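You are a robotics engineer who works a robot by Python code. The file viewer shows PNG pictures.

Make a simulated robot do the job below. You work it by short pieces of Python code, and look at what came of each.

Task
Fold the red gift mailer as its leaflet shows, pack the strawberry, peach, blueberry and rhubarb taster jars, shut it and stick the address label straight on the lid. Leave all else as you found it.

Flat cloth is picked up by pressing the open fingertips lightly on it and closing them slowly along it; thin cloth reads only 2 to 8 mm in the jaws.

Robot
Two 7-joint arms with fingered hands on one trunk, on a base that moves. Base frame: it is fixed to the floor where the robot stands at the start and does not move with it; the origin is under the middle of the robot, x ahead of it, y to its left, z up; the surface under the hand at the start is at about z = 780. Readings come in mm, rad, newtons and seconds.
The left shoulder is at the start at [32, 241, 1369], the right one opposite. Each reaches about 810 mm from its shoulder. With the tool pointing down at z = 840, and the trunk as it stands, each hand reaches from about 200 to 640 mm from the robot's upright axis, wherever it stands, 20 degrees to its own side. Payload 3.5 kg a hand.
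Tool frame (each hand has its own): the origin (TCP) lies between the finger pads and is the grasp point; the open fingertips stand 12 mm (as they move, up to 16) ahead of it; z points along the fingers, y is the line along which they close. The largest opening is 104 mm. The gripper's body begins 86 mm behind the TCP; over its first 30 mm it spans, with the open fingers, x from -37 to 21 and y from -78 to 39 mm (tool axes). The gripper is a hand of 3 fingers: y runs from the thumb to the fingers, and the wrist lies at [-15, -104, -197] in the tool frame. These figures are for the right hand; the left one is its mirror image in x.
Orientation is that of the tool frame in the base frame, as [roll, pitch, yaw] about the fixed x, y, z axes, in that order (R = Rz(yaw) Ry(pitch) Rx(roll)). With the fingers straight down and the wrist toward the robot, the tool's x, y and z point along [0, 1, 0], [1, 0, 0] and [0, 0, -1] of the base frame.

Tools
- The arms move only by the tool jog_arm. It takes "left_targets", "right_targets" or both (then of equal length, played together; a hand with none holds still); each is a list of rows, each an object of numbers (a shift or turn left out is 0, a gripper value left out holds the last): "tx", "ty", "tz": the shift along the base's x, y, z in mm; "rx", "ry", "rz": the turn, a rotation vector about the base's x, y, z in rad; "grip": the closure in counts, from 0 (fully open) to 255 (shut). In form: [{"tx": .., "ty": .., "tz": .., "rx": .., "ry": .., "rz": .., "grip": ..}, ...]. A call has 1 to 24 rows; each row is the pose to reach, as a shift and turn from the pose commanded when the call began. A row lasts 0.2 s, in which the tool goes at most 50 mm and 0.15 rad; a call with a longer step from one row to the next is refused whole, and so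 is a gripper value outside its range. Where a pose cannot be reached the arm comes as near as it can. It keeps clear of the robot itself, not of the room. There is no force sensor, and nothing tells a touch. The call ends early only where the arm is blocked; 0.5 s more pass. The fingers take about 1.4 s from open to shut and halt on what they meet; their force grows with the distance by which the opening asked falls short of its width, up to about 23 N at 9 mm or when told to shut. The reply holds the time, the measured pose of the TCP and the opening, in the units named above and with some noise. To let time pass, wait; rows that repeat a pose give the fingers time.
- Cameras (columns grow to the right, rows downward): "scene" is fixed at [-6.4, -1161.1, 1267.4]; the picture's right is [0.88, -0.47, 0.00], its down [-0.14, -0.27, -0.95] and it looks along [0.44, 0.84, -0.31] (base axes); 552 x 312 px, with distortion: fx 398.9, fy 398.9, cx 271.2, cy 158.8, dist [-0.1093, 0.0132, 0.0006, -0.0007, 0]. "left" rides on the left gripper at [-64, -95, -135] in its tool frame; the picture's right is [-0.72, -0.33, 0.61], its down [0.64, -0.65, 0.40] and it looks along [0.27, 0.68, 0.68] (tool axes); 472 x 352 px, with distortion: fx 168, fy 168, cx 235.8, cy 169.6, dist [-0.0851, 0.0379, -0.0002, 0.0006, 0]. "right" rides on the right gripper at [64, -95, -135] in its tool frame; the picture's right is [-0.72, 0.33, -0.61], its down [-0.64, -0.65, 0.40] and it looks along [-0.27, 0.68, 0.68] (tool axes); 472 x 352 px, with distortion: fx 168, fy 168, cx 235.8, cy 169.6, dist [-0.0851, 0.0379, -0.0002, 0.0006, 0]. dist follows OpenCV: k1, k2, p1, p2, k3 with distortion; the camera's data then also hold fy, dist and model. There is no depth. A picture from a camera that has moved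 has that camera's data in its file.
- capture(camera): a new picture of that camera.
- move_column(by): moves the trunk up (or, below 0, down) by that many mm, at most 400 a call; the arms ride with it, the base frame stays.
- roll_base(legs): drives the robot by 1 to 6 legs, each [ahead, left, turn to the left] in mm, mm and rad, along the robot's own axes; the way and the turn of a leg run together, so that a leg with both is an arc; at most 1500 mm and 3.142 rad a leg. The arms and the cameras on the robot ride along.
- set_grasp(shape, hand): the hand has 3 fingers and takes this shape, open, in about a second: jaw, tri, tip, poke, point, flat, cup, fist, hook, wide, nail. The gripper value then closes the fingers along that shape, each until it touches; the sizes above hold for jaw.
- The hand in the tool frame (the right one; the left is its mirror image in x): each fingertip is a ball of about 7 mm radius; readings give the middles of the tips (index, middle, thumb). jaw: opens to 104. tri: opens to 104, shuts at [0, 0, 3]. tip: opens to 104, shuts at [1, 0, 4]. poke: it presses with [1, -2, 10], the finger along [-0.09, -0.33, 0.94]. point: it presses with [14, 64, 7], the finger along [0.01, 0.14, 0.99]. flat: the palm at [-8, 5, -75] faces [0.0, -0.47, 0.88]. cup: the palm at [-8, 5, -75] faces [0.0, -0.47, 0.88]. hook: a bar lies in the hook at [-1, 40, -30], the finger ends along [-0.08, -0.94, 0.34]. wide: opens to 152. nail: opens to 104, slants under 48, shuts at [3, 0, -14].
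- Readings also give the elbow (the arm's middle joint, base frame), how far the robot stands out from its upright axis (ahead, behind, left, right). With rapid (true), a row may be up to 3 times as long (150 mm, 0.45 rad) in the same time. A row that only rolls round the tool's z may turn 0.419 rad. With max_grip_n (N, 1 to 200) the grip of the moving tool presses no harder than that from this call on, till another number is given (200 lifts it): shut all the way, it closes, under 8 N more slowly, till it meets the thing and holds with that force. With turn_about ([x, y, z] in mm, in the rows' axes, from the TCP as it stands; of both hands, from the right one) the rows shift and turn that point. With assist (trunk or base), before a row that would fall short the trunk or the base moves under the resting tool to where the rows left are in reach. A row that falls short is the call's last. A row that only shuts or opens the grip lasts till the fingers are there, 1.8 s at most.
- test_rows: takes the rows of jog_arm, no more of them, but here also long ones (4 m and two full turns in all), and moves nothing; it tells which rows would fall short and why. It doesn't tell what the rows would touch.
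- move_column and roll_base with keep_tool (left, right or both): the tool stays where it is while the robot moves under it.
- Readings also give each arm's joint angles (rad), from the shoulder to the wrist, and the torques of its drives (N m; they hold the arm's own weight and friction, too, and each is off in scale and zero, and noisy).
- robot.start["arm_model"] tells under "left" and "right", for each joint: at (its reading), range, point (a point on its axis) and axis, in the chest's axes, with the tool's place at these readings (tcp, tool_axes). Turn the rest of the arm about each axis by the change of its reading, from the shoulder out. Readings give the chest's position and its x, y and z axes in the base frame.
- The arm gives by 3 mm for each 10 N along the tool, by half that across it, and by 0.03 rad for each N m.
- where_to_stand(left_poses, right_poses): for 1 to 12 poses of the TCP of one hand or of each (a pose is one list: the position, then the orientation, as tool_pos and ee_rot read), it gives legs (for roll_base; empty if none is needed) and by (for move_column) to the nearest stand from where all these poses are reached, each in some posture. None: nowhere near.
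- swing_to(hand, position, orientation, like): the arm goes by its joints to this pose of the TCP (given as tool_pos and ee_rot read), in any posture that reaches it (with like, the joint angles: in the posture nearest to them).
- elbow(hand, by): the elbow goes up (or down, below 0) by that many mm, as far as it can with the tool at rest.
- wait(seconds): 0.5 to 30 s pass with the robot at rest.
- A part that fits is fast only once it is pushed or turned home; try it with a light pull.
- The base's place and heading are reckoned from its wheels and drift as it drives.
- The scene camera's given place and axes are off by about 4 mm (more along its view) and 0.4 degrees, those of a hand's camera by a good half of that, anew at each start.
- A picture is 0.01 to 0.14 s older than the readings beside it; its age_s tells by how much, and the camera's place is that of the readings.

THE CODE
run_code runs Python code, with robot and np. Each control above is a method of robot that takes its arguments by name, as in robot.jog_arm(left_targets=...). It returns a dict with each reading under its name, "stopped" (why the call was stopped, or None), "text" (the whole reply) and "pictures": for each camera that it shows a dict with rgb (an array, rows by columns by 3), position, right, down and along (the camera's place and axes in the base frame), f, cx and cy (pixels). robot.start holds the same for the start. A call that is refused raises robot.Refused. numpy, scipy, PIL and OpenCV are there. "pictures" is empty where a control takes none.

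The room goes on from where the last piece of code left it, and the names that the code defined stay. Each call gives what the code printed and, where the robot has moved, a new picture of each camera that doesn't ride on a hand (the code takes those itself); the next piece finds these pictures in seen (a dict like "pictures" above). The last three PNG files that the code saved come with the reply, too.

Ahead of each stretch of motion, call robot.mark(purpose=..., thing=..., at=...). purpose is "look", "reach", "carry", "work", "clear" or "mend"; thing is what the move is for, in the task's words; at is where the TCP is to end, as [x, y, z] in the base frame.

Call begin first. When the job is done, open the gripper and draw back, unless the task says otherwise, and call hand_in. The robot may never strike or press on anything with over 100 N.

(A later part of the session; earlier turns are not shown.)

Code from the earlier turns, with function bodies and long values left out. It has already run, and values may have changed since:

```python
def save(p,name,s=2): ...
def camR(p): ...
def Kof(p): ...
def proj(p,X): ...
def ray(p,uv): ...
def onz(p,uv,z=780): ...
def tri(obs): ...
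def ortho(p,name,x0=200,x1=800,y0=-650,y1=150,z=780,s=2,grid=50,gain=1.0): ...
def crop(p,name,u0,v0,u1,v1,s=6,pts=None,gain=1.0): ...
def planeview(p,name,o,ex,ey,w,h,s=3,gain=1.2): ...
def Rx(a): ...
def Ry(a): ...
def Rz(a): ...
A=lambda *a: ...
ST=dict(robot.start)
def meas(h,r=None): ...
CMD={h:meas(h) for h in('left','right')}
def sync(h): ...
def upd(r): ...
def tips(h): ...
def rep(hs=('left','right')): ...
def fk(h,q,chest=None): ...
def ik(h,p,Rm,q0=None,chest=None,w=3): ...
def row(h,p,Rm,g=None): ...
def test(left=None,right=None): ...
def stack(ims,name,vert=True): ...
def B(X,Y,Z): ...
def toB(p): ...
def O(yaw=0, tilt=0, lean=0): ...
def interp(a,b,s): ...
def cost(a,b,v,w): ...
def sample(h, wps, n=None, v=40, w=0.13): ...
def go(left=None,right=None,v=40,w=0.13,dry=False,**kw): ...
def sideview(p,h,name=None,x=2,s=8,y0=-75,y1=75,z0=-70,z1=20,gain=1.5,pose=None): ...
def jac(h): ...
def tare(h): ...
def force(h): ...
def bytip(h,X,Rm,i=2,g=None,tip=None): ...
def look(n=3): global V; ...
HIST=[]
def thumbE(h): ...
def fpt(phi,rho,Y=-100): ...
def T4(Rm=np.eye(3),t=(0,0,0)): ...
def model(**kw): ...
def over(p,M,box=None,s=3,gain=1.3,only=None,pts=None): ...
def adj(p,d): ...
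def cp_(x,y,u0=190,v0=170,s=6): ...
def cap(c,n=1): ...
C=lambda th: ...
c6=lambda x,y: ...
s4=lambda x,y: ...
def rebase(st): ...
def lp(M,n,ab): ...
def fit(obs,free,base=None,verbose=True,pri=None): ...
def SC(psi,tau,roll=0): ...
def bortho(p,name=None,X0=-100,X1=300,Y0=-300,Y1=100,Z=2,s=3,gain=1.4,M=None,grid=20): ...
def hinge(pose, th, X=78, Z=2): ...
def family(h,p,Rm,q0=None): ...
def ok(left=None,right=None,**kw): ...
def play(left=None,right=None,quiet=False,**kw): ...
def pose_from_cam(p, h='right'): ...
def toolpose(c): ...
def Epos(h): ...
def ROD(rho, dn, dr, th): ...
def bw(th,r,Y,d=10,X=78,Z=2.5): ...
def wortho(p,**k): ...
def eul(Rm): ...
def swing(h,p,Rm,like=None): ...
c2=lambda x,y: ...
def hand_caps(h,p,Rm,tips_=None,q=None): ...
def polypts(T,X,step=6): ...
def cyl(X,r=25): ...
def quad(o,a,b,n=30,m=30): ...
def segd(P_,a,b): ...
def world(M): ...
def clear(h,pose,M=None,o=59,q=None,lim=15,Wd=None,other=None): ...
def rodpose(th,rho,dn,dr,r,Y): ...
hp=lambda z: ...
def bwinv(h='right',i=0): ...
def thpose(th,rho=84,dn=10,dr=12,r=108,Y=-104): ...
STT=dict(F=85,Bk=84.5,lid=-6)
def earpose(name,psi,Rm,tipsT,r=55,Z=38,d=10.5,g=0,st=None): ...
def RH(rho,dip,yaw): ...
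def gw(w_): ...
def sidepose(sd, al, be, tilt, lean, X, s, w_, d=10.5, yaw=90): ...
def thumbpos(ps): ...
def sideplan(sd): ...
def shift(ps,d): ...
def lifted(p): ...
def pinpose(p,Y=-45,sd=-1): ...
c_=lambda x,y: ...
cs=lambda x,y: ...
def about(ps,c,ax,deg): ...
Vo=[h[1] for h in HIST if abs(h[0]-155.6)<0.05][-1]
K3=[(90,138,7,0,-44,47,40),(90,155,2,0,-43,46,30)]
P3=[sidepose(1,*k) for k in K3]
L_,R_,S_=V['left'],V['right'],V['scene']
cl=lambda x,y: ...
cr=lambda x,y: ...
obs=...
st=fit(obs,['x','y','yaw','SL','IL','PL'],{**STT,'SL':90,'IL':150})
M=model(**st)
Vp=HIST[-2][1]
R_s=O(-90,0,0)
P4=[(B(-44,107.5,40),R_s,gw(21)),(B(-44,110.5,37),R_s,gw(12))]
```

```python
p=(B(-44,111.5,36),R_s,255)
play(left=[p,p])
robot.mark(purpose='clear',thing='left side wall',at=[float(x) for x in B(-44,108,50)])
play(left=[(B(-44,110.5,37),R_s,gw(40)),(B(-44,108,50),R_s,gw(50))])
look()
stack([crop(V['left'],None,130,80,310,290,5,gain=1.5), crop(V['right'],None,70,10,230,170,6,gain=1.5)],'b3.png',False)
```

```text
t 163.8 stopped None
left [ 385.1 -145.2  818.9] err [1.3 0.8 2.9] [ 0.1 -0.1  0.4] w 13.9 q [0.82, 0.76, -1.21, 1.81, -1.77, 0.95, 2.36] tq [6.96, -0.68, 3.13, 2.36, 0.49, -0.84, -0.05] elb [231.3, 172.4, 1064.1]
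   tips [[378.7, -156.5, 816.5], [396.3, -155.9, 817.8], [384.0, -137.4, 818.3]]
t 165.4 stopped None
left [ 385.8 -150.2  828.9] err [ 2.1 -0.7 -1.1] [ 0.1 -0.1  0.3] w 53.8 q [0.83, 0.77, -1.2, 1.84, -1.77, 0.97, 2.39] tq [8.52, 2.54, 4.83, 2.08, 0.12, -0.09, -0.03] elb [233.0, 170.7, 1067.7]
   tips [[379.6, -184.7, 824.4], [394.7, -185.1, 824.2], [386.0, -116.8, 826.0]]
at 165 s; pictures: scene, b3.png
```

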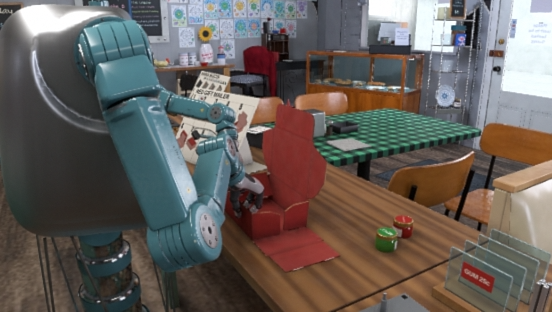

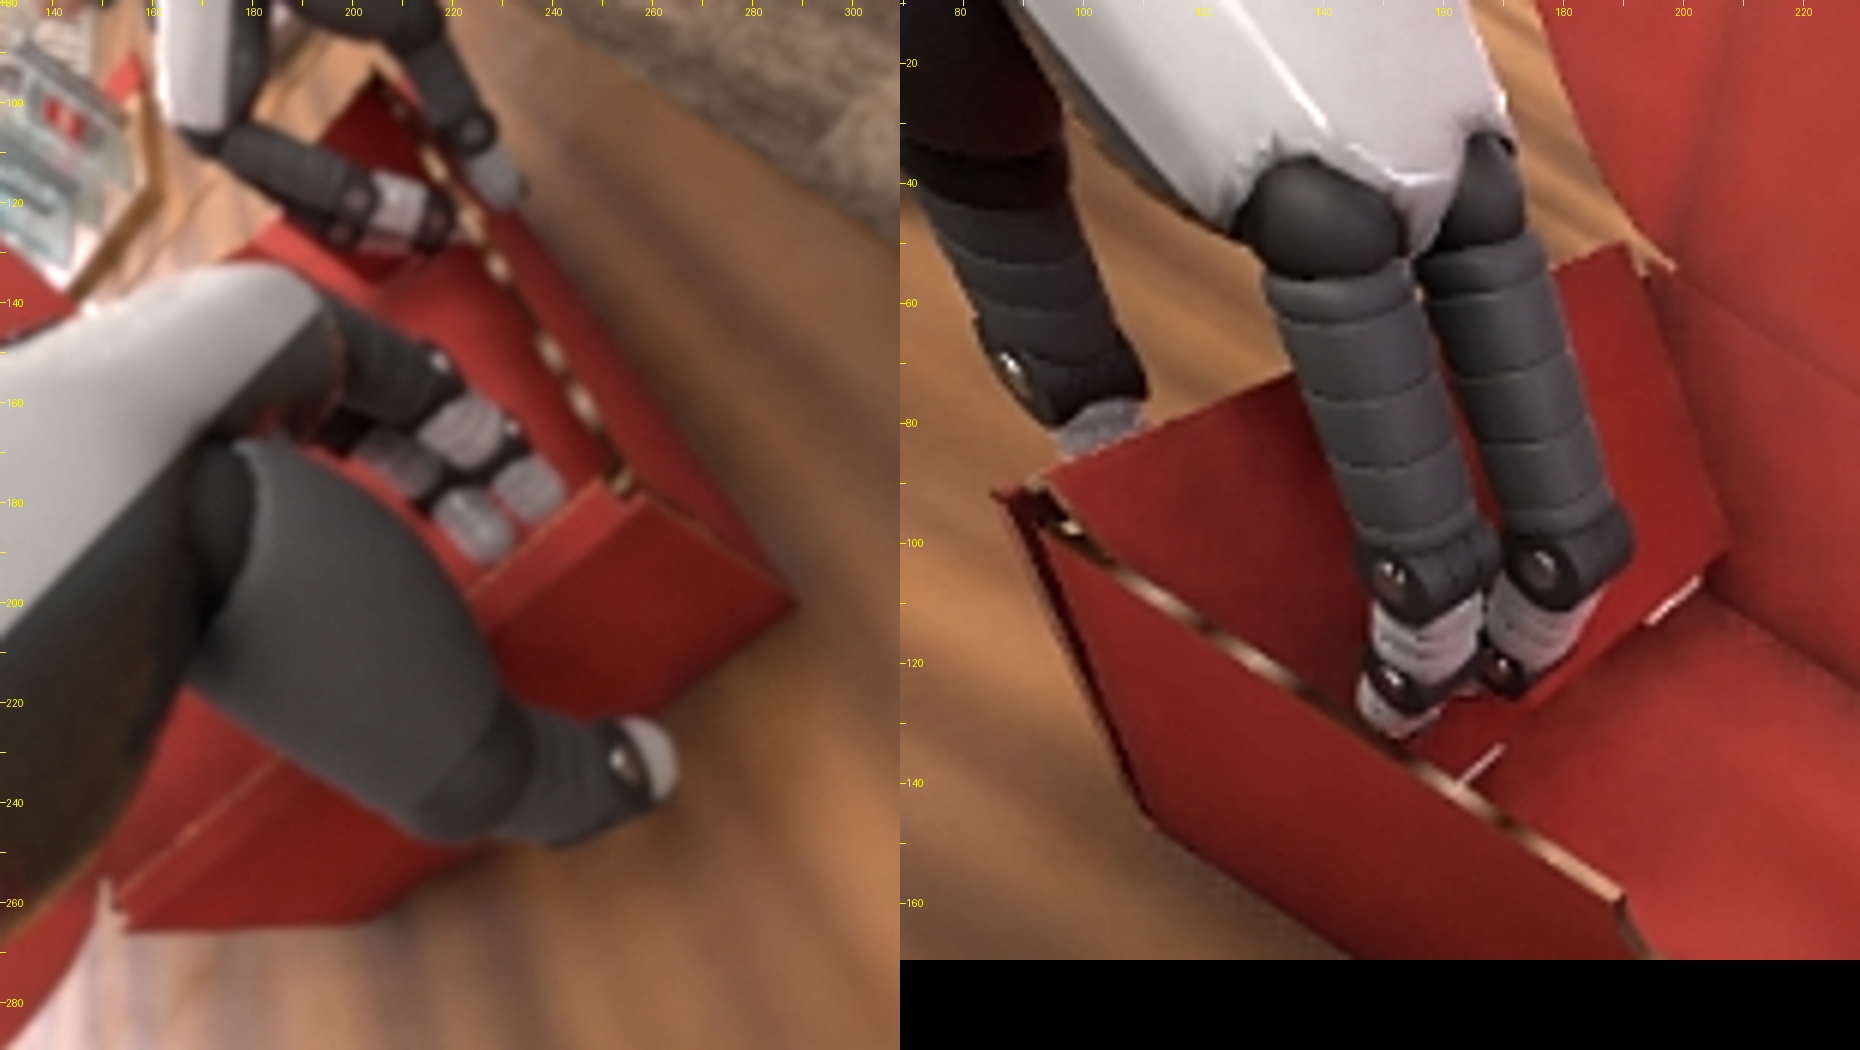

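```python
Vp=HIST[-2][1]; print(HIST[-2][0])
crop(Vp['right'],'c2.png',160,40,210,115,14,gain=1.9)
crop(Vp['right'],'c3.png',80,80,160,140,14,gain=2.2)
crop(V['right'],'c1.png',150,80,220,150,14,gain=1.7)
```

```text
162.9
at 165 s; pictures: c2.png, c3.png, c1.png
```

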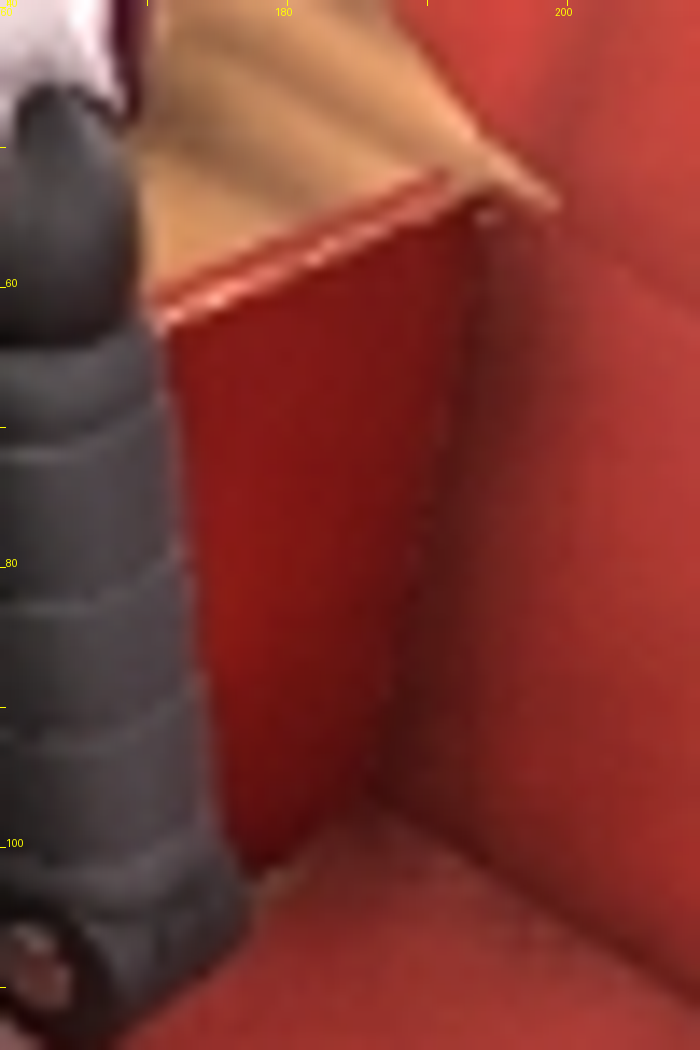

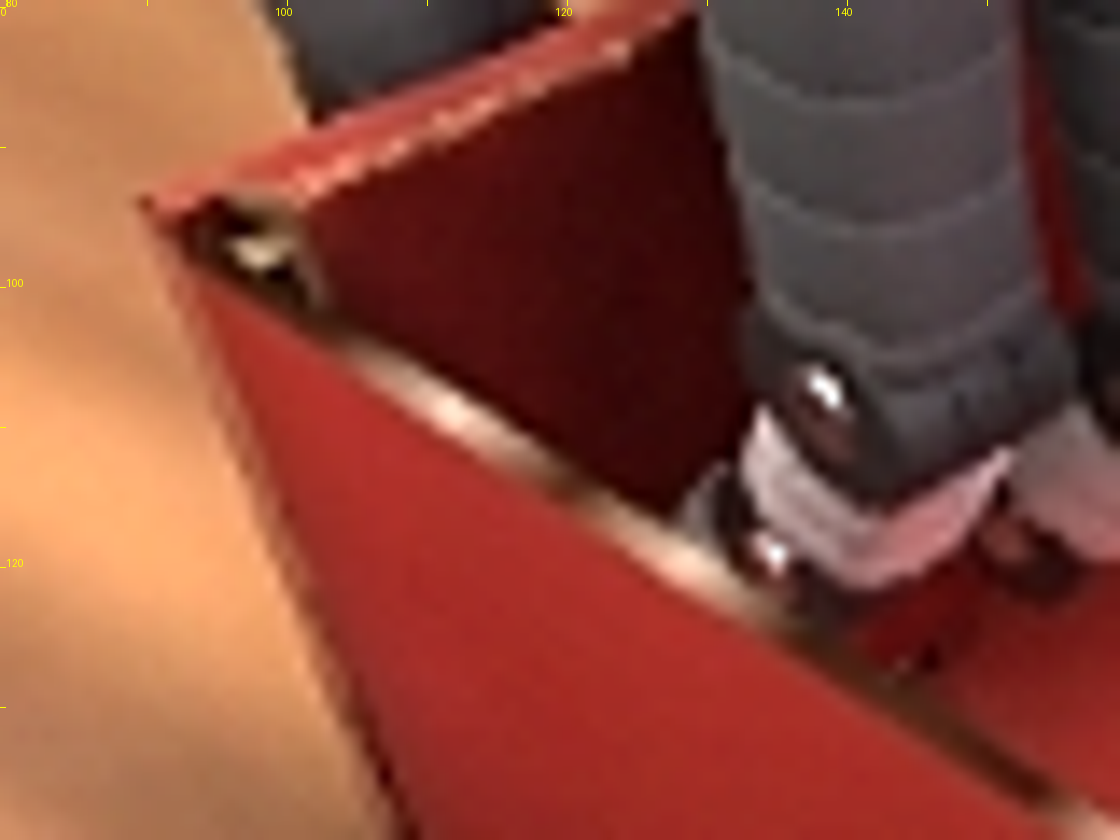

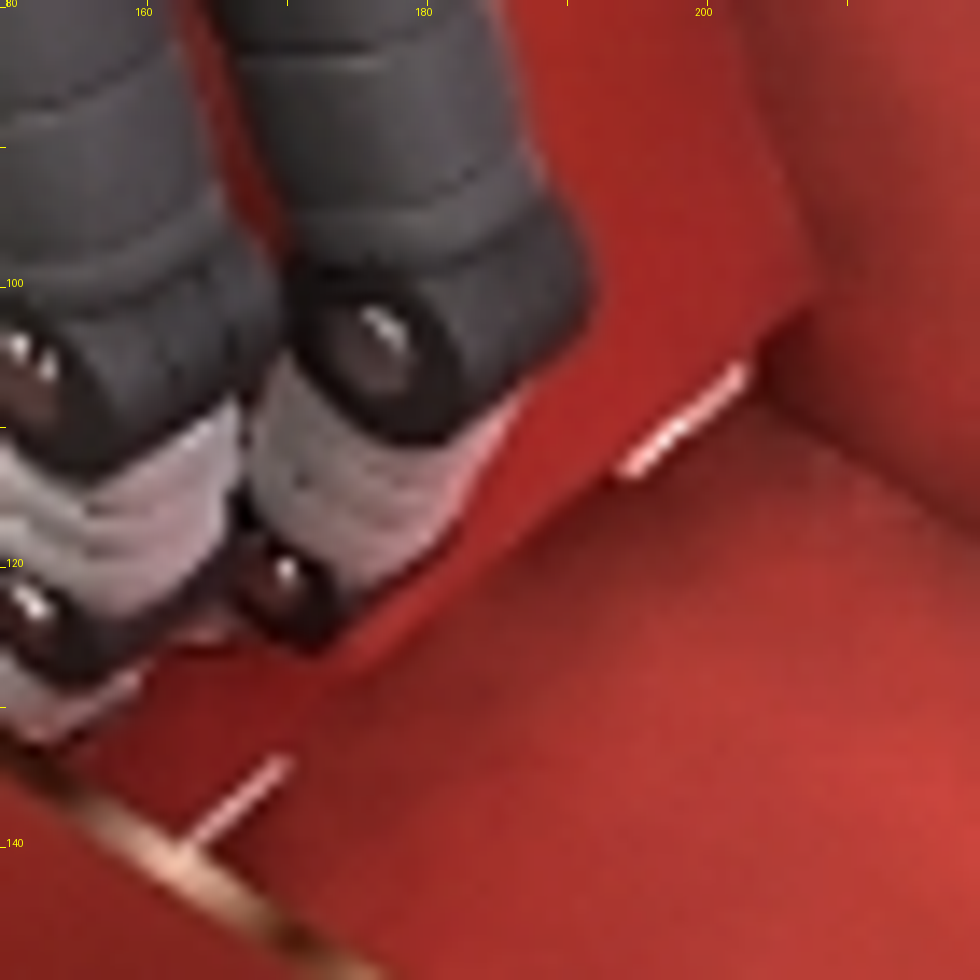

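```python
Lp,Rp=Vp['left'],Vp['right']
cl=lambda x,y:A(130+x/5-.5,80+y/5-.5)
print('bottom back corner',toB(onz(Rp,A(160+362/14-.5,40+793/14-.5),782.5)))
print('tab',toB(onz(Rp,A(160+270/14-.5,40+880/14-.5),782.5)),toB(onz(Rp,A(80+925/14-.5,80+660/14-.5),782.5)))
print('outer bottom',toB(onz(Lp,cl(769,575),780)),toB(onz(Lp,cl(335,904),780)))
for n,a,b in [('Stopfront',cl(588,429),A(80+142/14-.5,80+202/14-.5)),('Itopfront',cl(540,415),A(80+285/14-.5,80+208/14-.5))]:
    t=tri([(Lp,a),(Rp,b)]); print(n,t, toB(t[0]))
print('slot earlier',toB(onz(Vo['right'],A(80+515/8-.5,30+785/8-.5),782.5)),toB(onz(Vo['right'],A(80+615/8-.5,30+722/8-.5),782.5)))
print('thumb/finger',[toB(A(*t)).round(1) for t in [[378.7, -156.5, 816.5], [396.3, -155.9, 817.8], [384.0, -137.4, 818.3]]])
crop(Vo['right'],'c3.png',125,105,175,145,16,gain=3.0)
print([ (h[0]) for h in HIST])
```

```text
bottom back corner [ 72.8 109.9   2.5]
tab [ 50.7 107.1   2.5] [-26.  105.3   2.5]
outer bottom [-76.4 114.4   0. ] [ 76.1 116.6   0. ]
Stopfront (array([ 350.2, -143.4,  854.7]), [array([-1. ,  0.3]), array([-0.8,  0.6])]) [-77.6 113.2  74.7]
Itopfront (array([ 354.7, -150.5,  857.3]), [array([-0.2,  0. ]), array([-0.1,  0.1])]) [-73.  106.2  77.3]
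slot earlier [-24.9 114.7   2.5] [  2.5 115.7   2.5]
thumb/finger [array([-48.8, 100.8,  36.5]), array([-31.3, 101.9,  37.8]), array([-44. , 120.1,  38.3])]
[11.5, 13.1, 14.8, 16.8, 20.4, 22.7, 23.9, 25.6, 27.0, 28.7, 31.0, 35.0, 37.4, 38.6, 40.2, 42.7, 43.8, 48.3, 55.6, 61.4, 64.7, 66.9, 72.3, 74.3, 75.5, 76.9, 85.8, 91.1, 95.4, 98.2, 102.1, 103.6, 108.0, 110.4, 118.5, 120.0, 129.6, 136.7, 137.8, 142.3, 143.8, 148.1, 150.7, 153.4, 155.6, 155.6, 157.0, 157.9, 159.0, 159.9, 161.2, 162.9, 165.4]
at 165 s; pictures: c3.png
```

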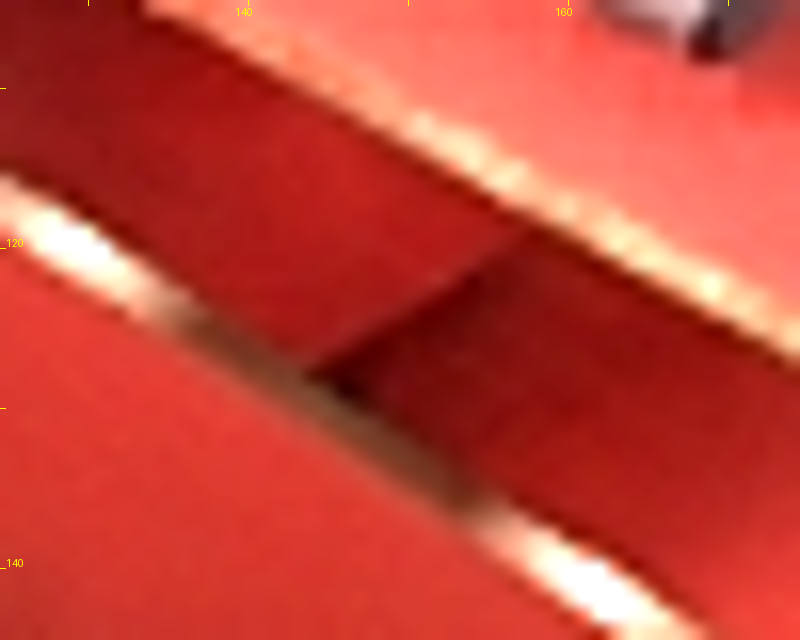

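```python
P5=[(B(-43,107,44),R_s,gw(33)),(B(-43,109,38),R_s,gw(16)),(B(-43,110.5,34),R_s,255),(B(-43,110.5,34),R_s,255),(B(-43,110.5,27),R_s,255),(B(-43,110.5,20),R_s,255),(B(-43,110.5,14),R_s,255)]
print(ok(left=P5[-1:]), clear('left',P5[-1],model(**{**STT,'SL':90,'IL':180,'y':-2}),o=11,lim=5,other=hand_caps('right',*meas('right'),6)))
robot.mark(purpose='work',thing='left inner panel, press its tabs into the slots',at=[float(x) for x in P5[-1][0]])
play(left=P5)
rep(['right']); print(force('left'))
look()
stack([crop(V['left'],None,130,60,310,270,5,gain=1.5), crop(V['right'],None,70,10,230,170,6,gain=1.8)],'b3.png',False)
```

```text
True {'thumbtip/FL': -2, 'thumbtip/SL': -2, 'idxtip/IL': 0, 'idx/IL': 0, 'midtip/IL': 0, 'idxtip/base': 1, 'midtip/base': 1, 'idxprox/IL': 2, 'thumbtip/base': 4, 'thumbtip/IL': 4, 'thumb/FL': 4, 'thumb/SL': 4, 'idxtip/table': 4, 'midtip/table': 4}
t 167.4 stopped None
left [ 385.9 -148.   795.2] err [ 1.1 -1.   1.2] [-0.3 -0.3  0.2] w 30.0 q [0.78, 0.74, -1.22, 1.74, -1.77, 0.91, 2.29] tq [7.59, 2.63, 3.63, 1.19, 0.03, 0.11, -0.08] elb [227.6, 165.9, 1055.3]
   tips [[379.7, -182.5, 791.0], [396.8, -181.2, 791.2], [385.8, -136.6, 791.1]]
t 167.4 stopped None
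right [ 352.1 -301.4  823.6] err [ 2.  -2.   4.2] [ 0.2 -0.4 -0.3] w 0.1 q [0.25, 0.44, -0.92, 2.16, 0.05, -1.38, 1.11] tq [2.24, 1.12, 0.41, 1.39, 0.33, -0.12, -0.07] elb [127.2, -605.9, 962.9]
   tips [[354.9, -295.9, 821.2], [356.3, -311.5, 817.5], [343.5, -302.3, 822.5]]
[-2.5  2.2  4.4]
at 167 s; pictures: scene, b3.png
```

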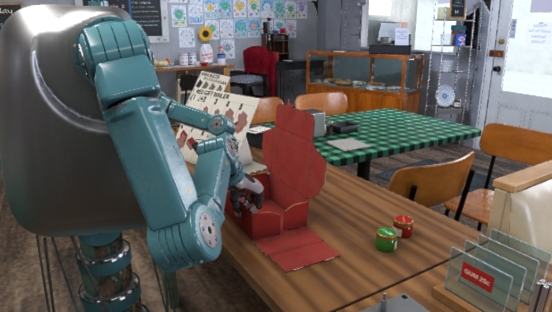

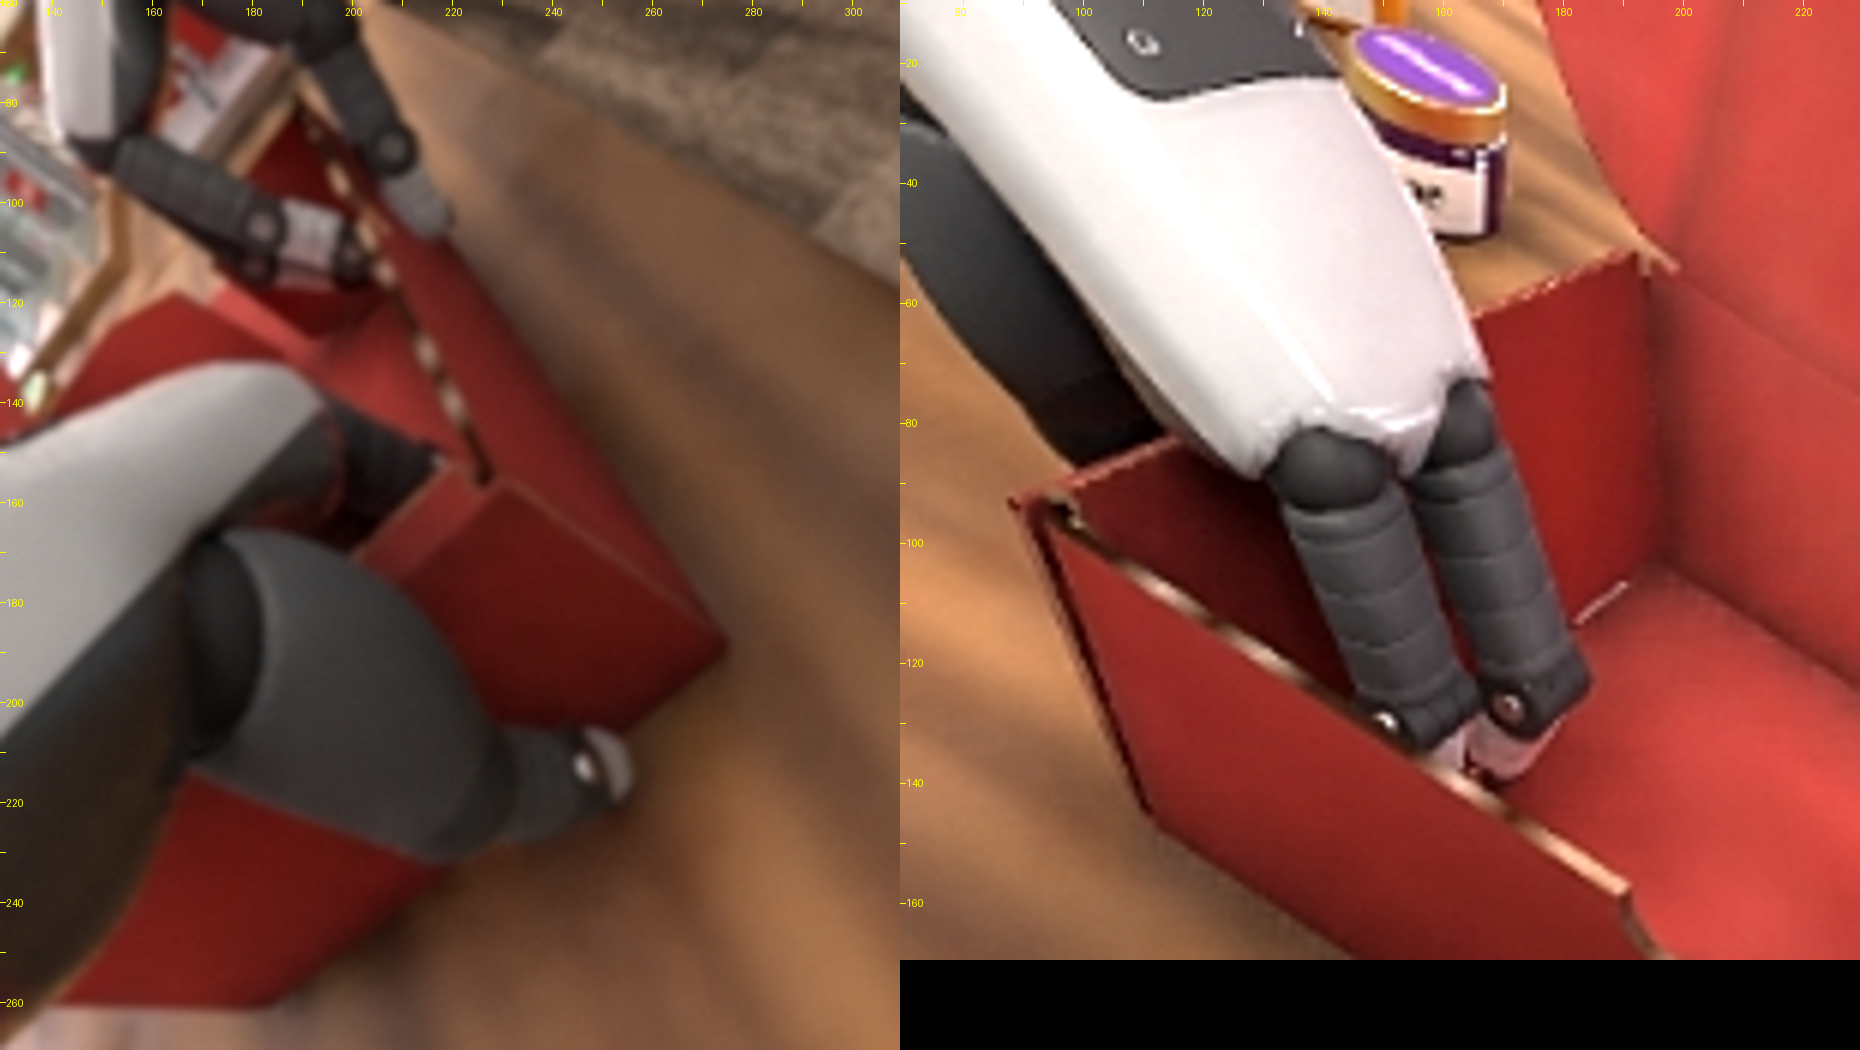

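```python
crop(V['right'],'c3.png',80,80,125,120,22,gain=2.2)
crop(V['left'],'c1.png',200,135,250,180,20,gain=2.2)
L_,R_=V['left'],V['right']
cl=lambda x,y:A(130+x/5-.5,60+y/5-.5); cr=lambda x,y:A(70+(x-900)/6-.5,10+y/6-.5)
for n,a,b in [('Stopfront',cl(505,480),cr(1008,499)),('Ftop',cl(490,482),cr(1045,507)),('Itopfront',cl(448,458),cr(1058,492))]:
    t=tri([(L_,a),(R_,b)]); print(n,t, toB(t[0]))
```

```text
Stopfront (array([ 350.3, -141.1,  854.4]), [array([-1.2,  0.4]), array([-0.8,  0.7])]) [-77.6 115.5  74.4]
Ftop (array([ 352.9, -144.2,  853.7]), [array([-1.3,  0.4]), array([-0.9,  0.8])]) [-74.9 112.5  73.7]
Itopfront (array([ 354. , -148. ,  858.9]), [array([-0.1,  0. ]), array([-0.1,  0. ])]) [-73.8 108.7  78.9]
at 167 s; pictures: c3.png, c1.png
```

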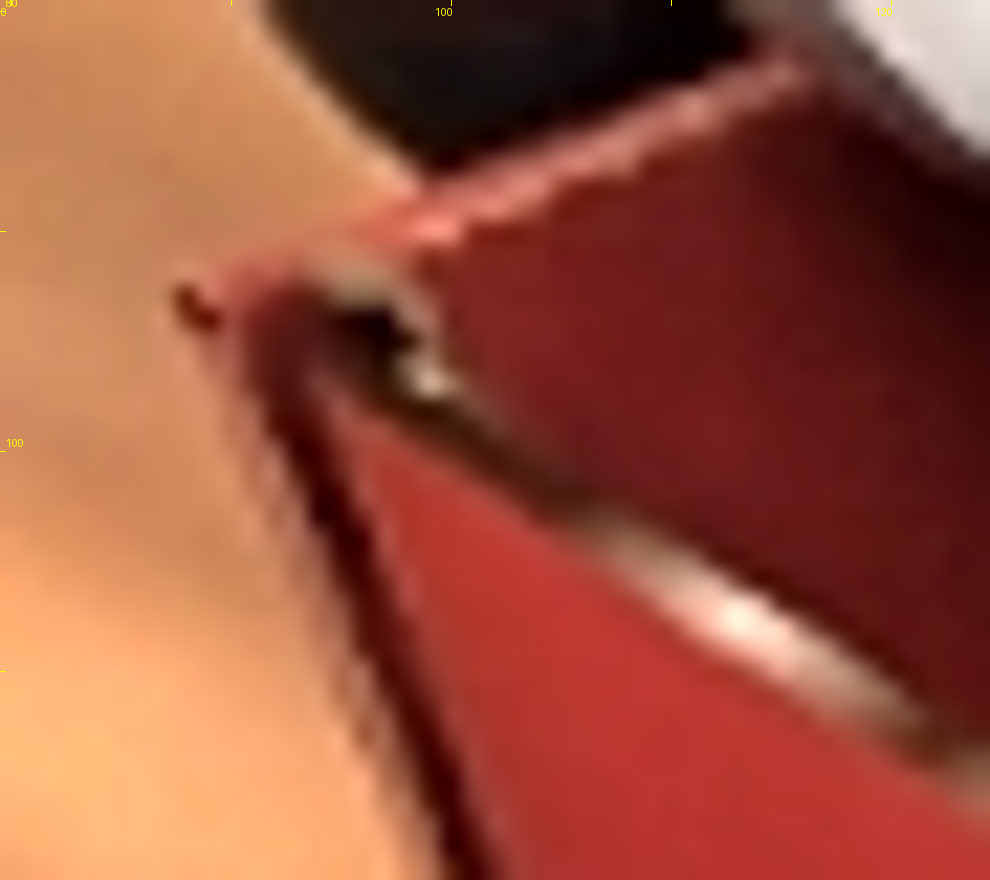

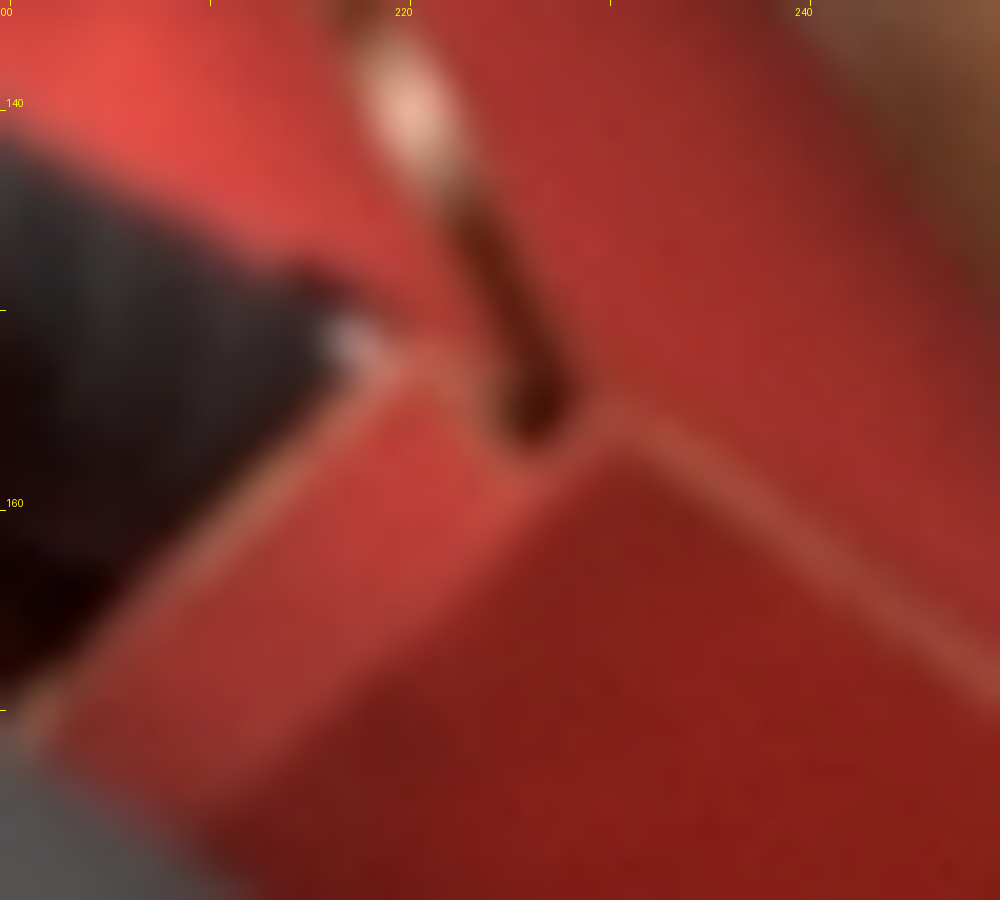

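```python
pr=shift(CMD['right']+(255,),(-2.5,0,0))
pa=(B(-44,98,44),R_s,gw(44))
robot.mark(purpose='mend',thing='left inner panel, free it and close it again',at=[float(x) for x in B(-44,109.5,36)])
play(left=[(B(-43,106,20),R_s,gw(44)),(B(-43,102,32),R_s,gw(44)),pa,pa],right=[pr]*4,quiet=True)
play(left=[(B(-44,100.5,44),R_s,gw(36)),(B(-44,103,43),R_s,gw(30)),(B(-44,105,41.5),R_s,gw(25)),(B(-44,107.5,40),R_s,gw(20)),(B(-44,109.5,37),R_s,gw(12)),(B(-44,109.5,37),R_s,gw(12))])
rep(['right']); print(force('left'))
look()
stack([crop(V['left'],None,130,60,310,270,5,gain=1.5), crop(V['right'],None,70,10,230,170,6,gain=1.8)],'b3.png',False)
```

```text
t 170.6 stopped None
left [ 385.  -145.   816.1] err [ 1.2  3.  -0.9] [ 0.2 -0.3  0.3] w 25.2 q [0.8, 0.76, -1.2, 1.81, -1.78, 0.96, 2.35] tq [8.64, 0.8, 4.88, 3.43, 0.72, -0.68, 0.04] elb [230.1, 169.8, 1066.5]
   tips [[379.2, -160.8, 812.4], [395.3, -167.3, 813.7], [384.5, -135.4, 815.2]]
t 170.6 stopped None
right [ 350.  -299.6  823.8] err [ 2.4 -0.2  4.4] [ 0.3 -0.6 -0.3] w 0.2 q [0.25, 0.44, -0.92, 2.17, 0.04, -1.38, 1.11] tq [0.8, 1.41, -0.39, 0.67, 0.85, -0.38, -0.1] elb [123.8, -604.0, 960.4]
   tips [[352.8, -294.1, 821.4], [354.2, -309.7, 817.7], [341.9, -300.1, 822.2]]
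[-1.3  4.7 -1.2]
at 171 s; pictures: scene, b3.png
```

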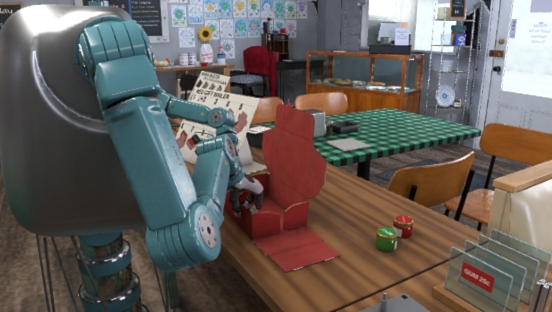

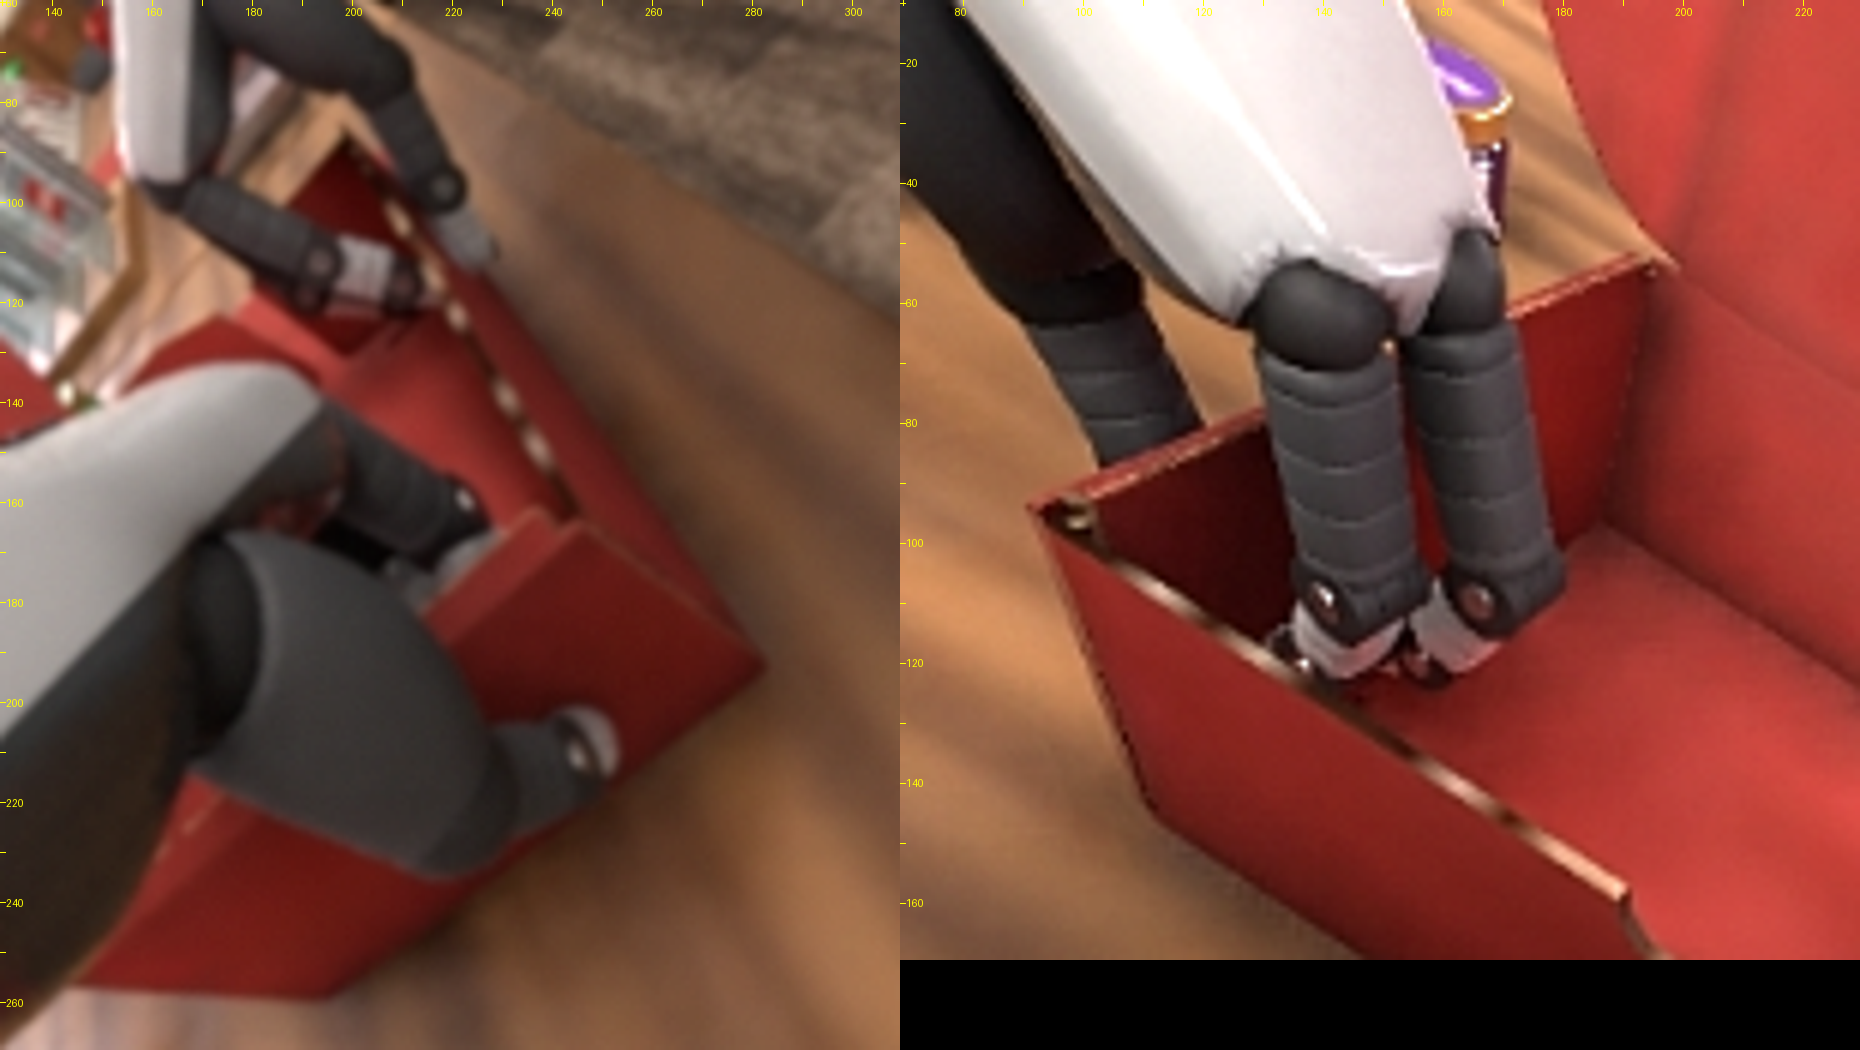

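```python
robot.mark(purpose='work',thing='left inner panel, press its tabs into the slots',at=[float(x) for x in B(-43,111.5,14)])
p=(B(-44,109.5,37),R_s,255)
play(left=[p],quiet=True); print(ST['left_gripper_width'],ST['left_fingertips'])
play(left=[(B(-44,110.5,31),R_s,255),(B(-43.5,111,25),R_s,255),(B(-43,111.5,19),R_s,255),(B(-43,111.5,14),R_s,255)])
rep(['right']); print(force('left'))
look()
stack([crop(V['left'],None,130,60,310,270,5,gain=1.5), crop(V['right'],None,70,10,230,170,6,gain=1.8)],'b3.png',False)
```

```text
14.3 [[-6.0, 11.9, 2.3], [11.3, 12.9, 0.9], [-0.6, -6.7, 0.2]]
t 172.9 stopped None
left [ 387.2 -144.1  805.2] err [ 2.4  1.9 11.2] [-0.4 -0.3  0.5] w 15.6 q [0.8, 0.75, -1.22, 1.76, -1.75, 0.92, 2.3] tq [1.42, 0.56, -0.76, -1.72, -1.32, -0.52, -0.38] elb [229.2, 168.1, 1060.2]
   tips [[381.0, -155.9, 803.0], [398.3, -157.2, 804.5], [386.7, -138.5, 804.4]]
t 172.9 stopped None
right [ 349.7 -299.8  823.8] err [ 2.1 -0.4  4.4] [ 0.2 -0.7 -0.2] w 0.3 q [0.25, 0.44, -0.92, 2.16, 0.04, -1.37, 1.11] tq [0.67, 0.87, -0.97, 1.09, 1.11, -0.48, -0.13] elb [128.1, -605.5, 963.5]
   tips [[353.4, -293.9, 821.6], [353.5, -311.6, 817.5], [341.6, -300.3, 822.2]]
[-6.1 10.9 26.7]
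at 173 s; pictures: scene, b3.png
```

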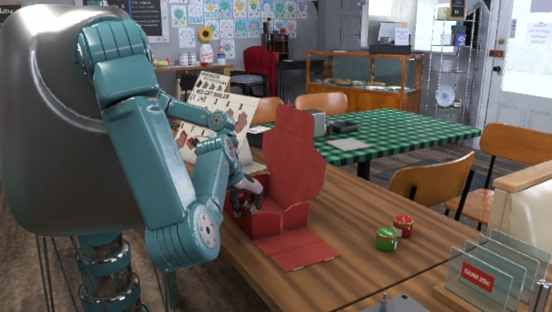

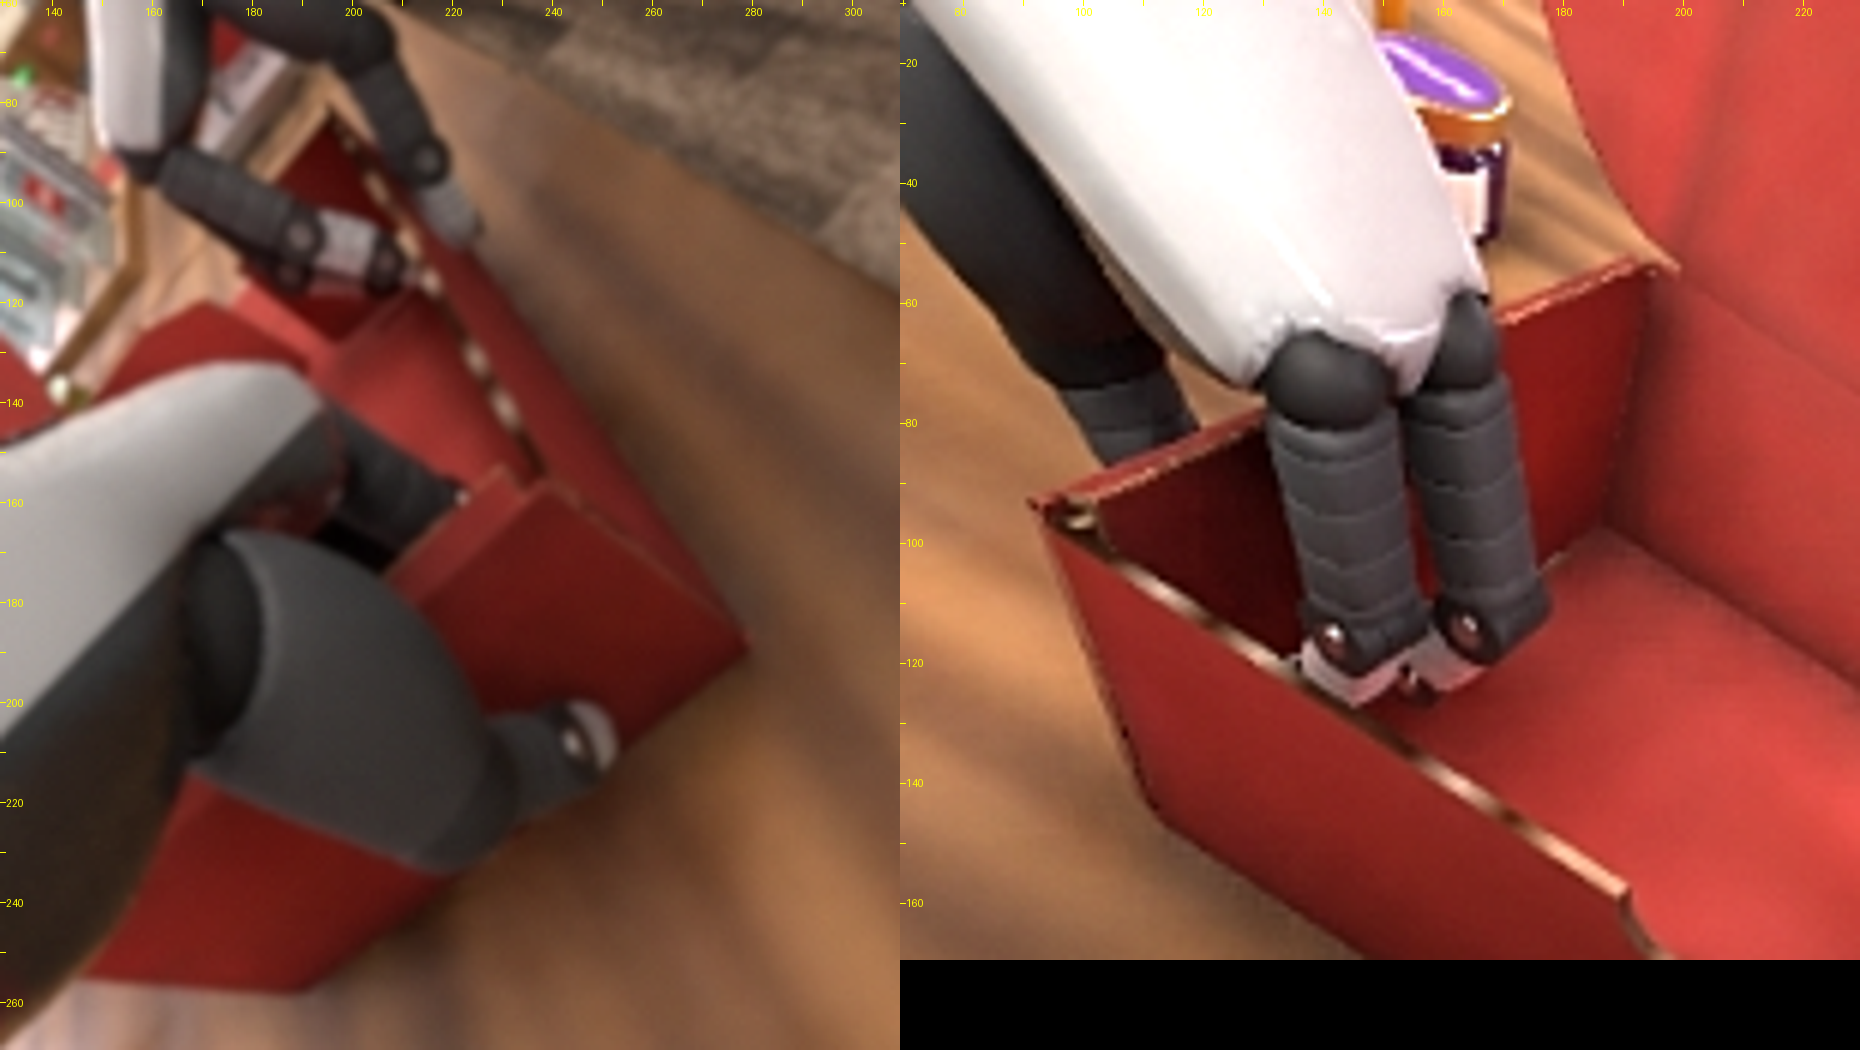

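```python
p=cap('right',8)
stack([crop(p,None,165,85,200,115,26,gain=2.2),crop(HIST[-5][1]['right'],None,165,85,200,115,26,gain=2.2)],'c3.png',False); print(HIST[-5][0])
stack([crop(p,None,82,82,117,112,26,gain=2.2),crop(p,None,170,42,205,72,26,gain=1.8)],'c2.png',False)
```

```text
162.9
at 173 s; pictures: c3.png, c2.png
```

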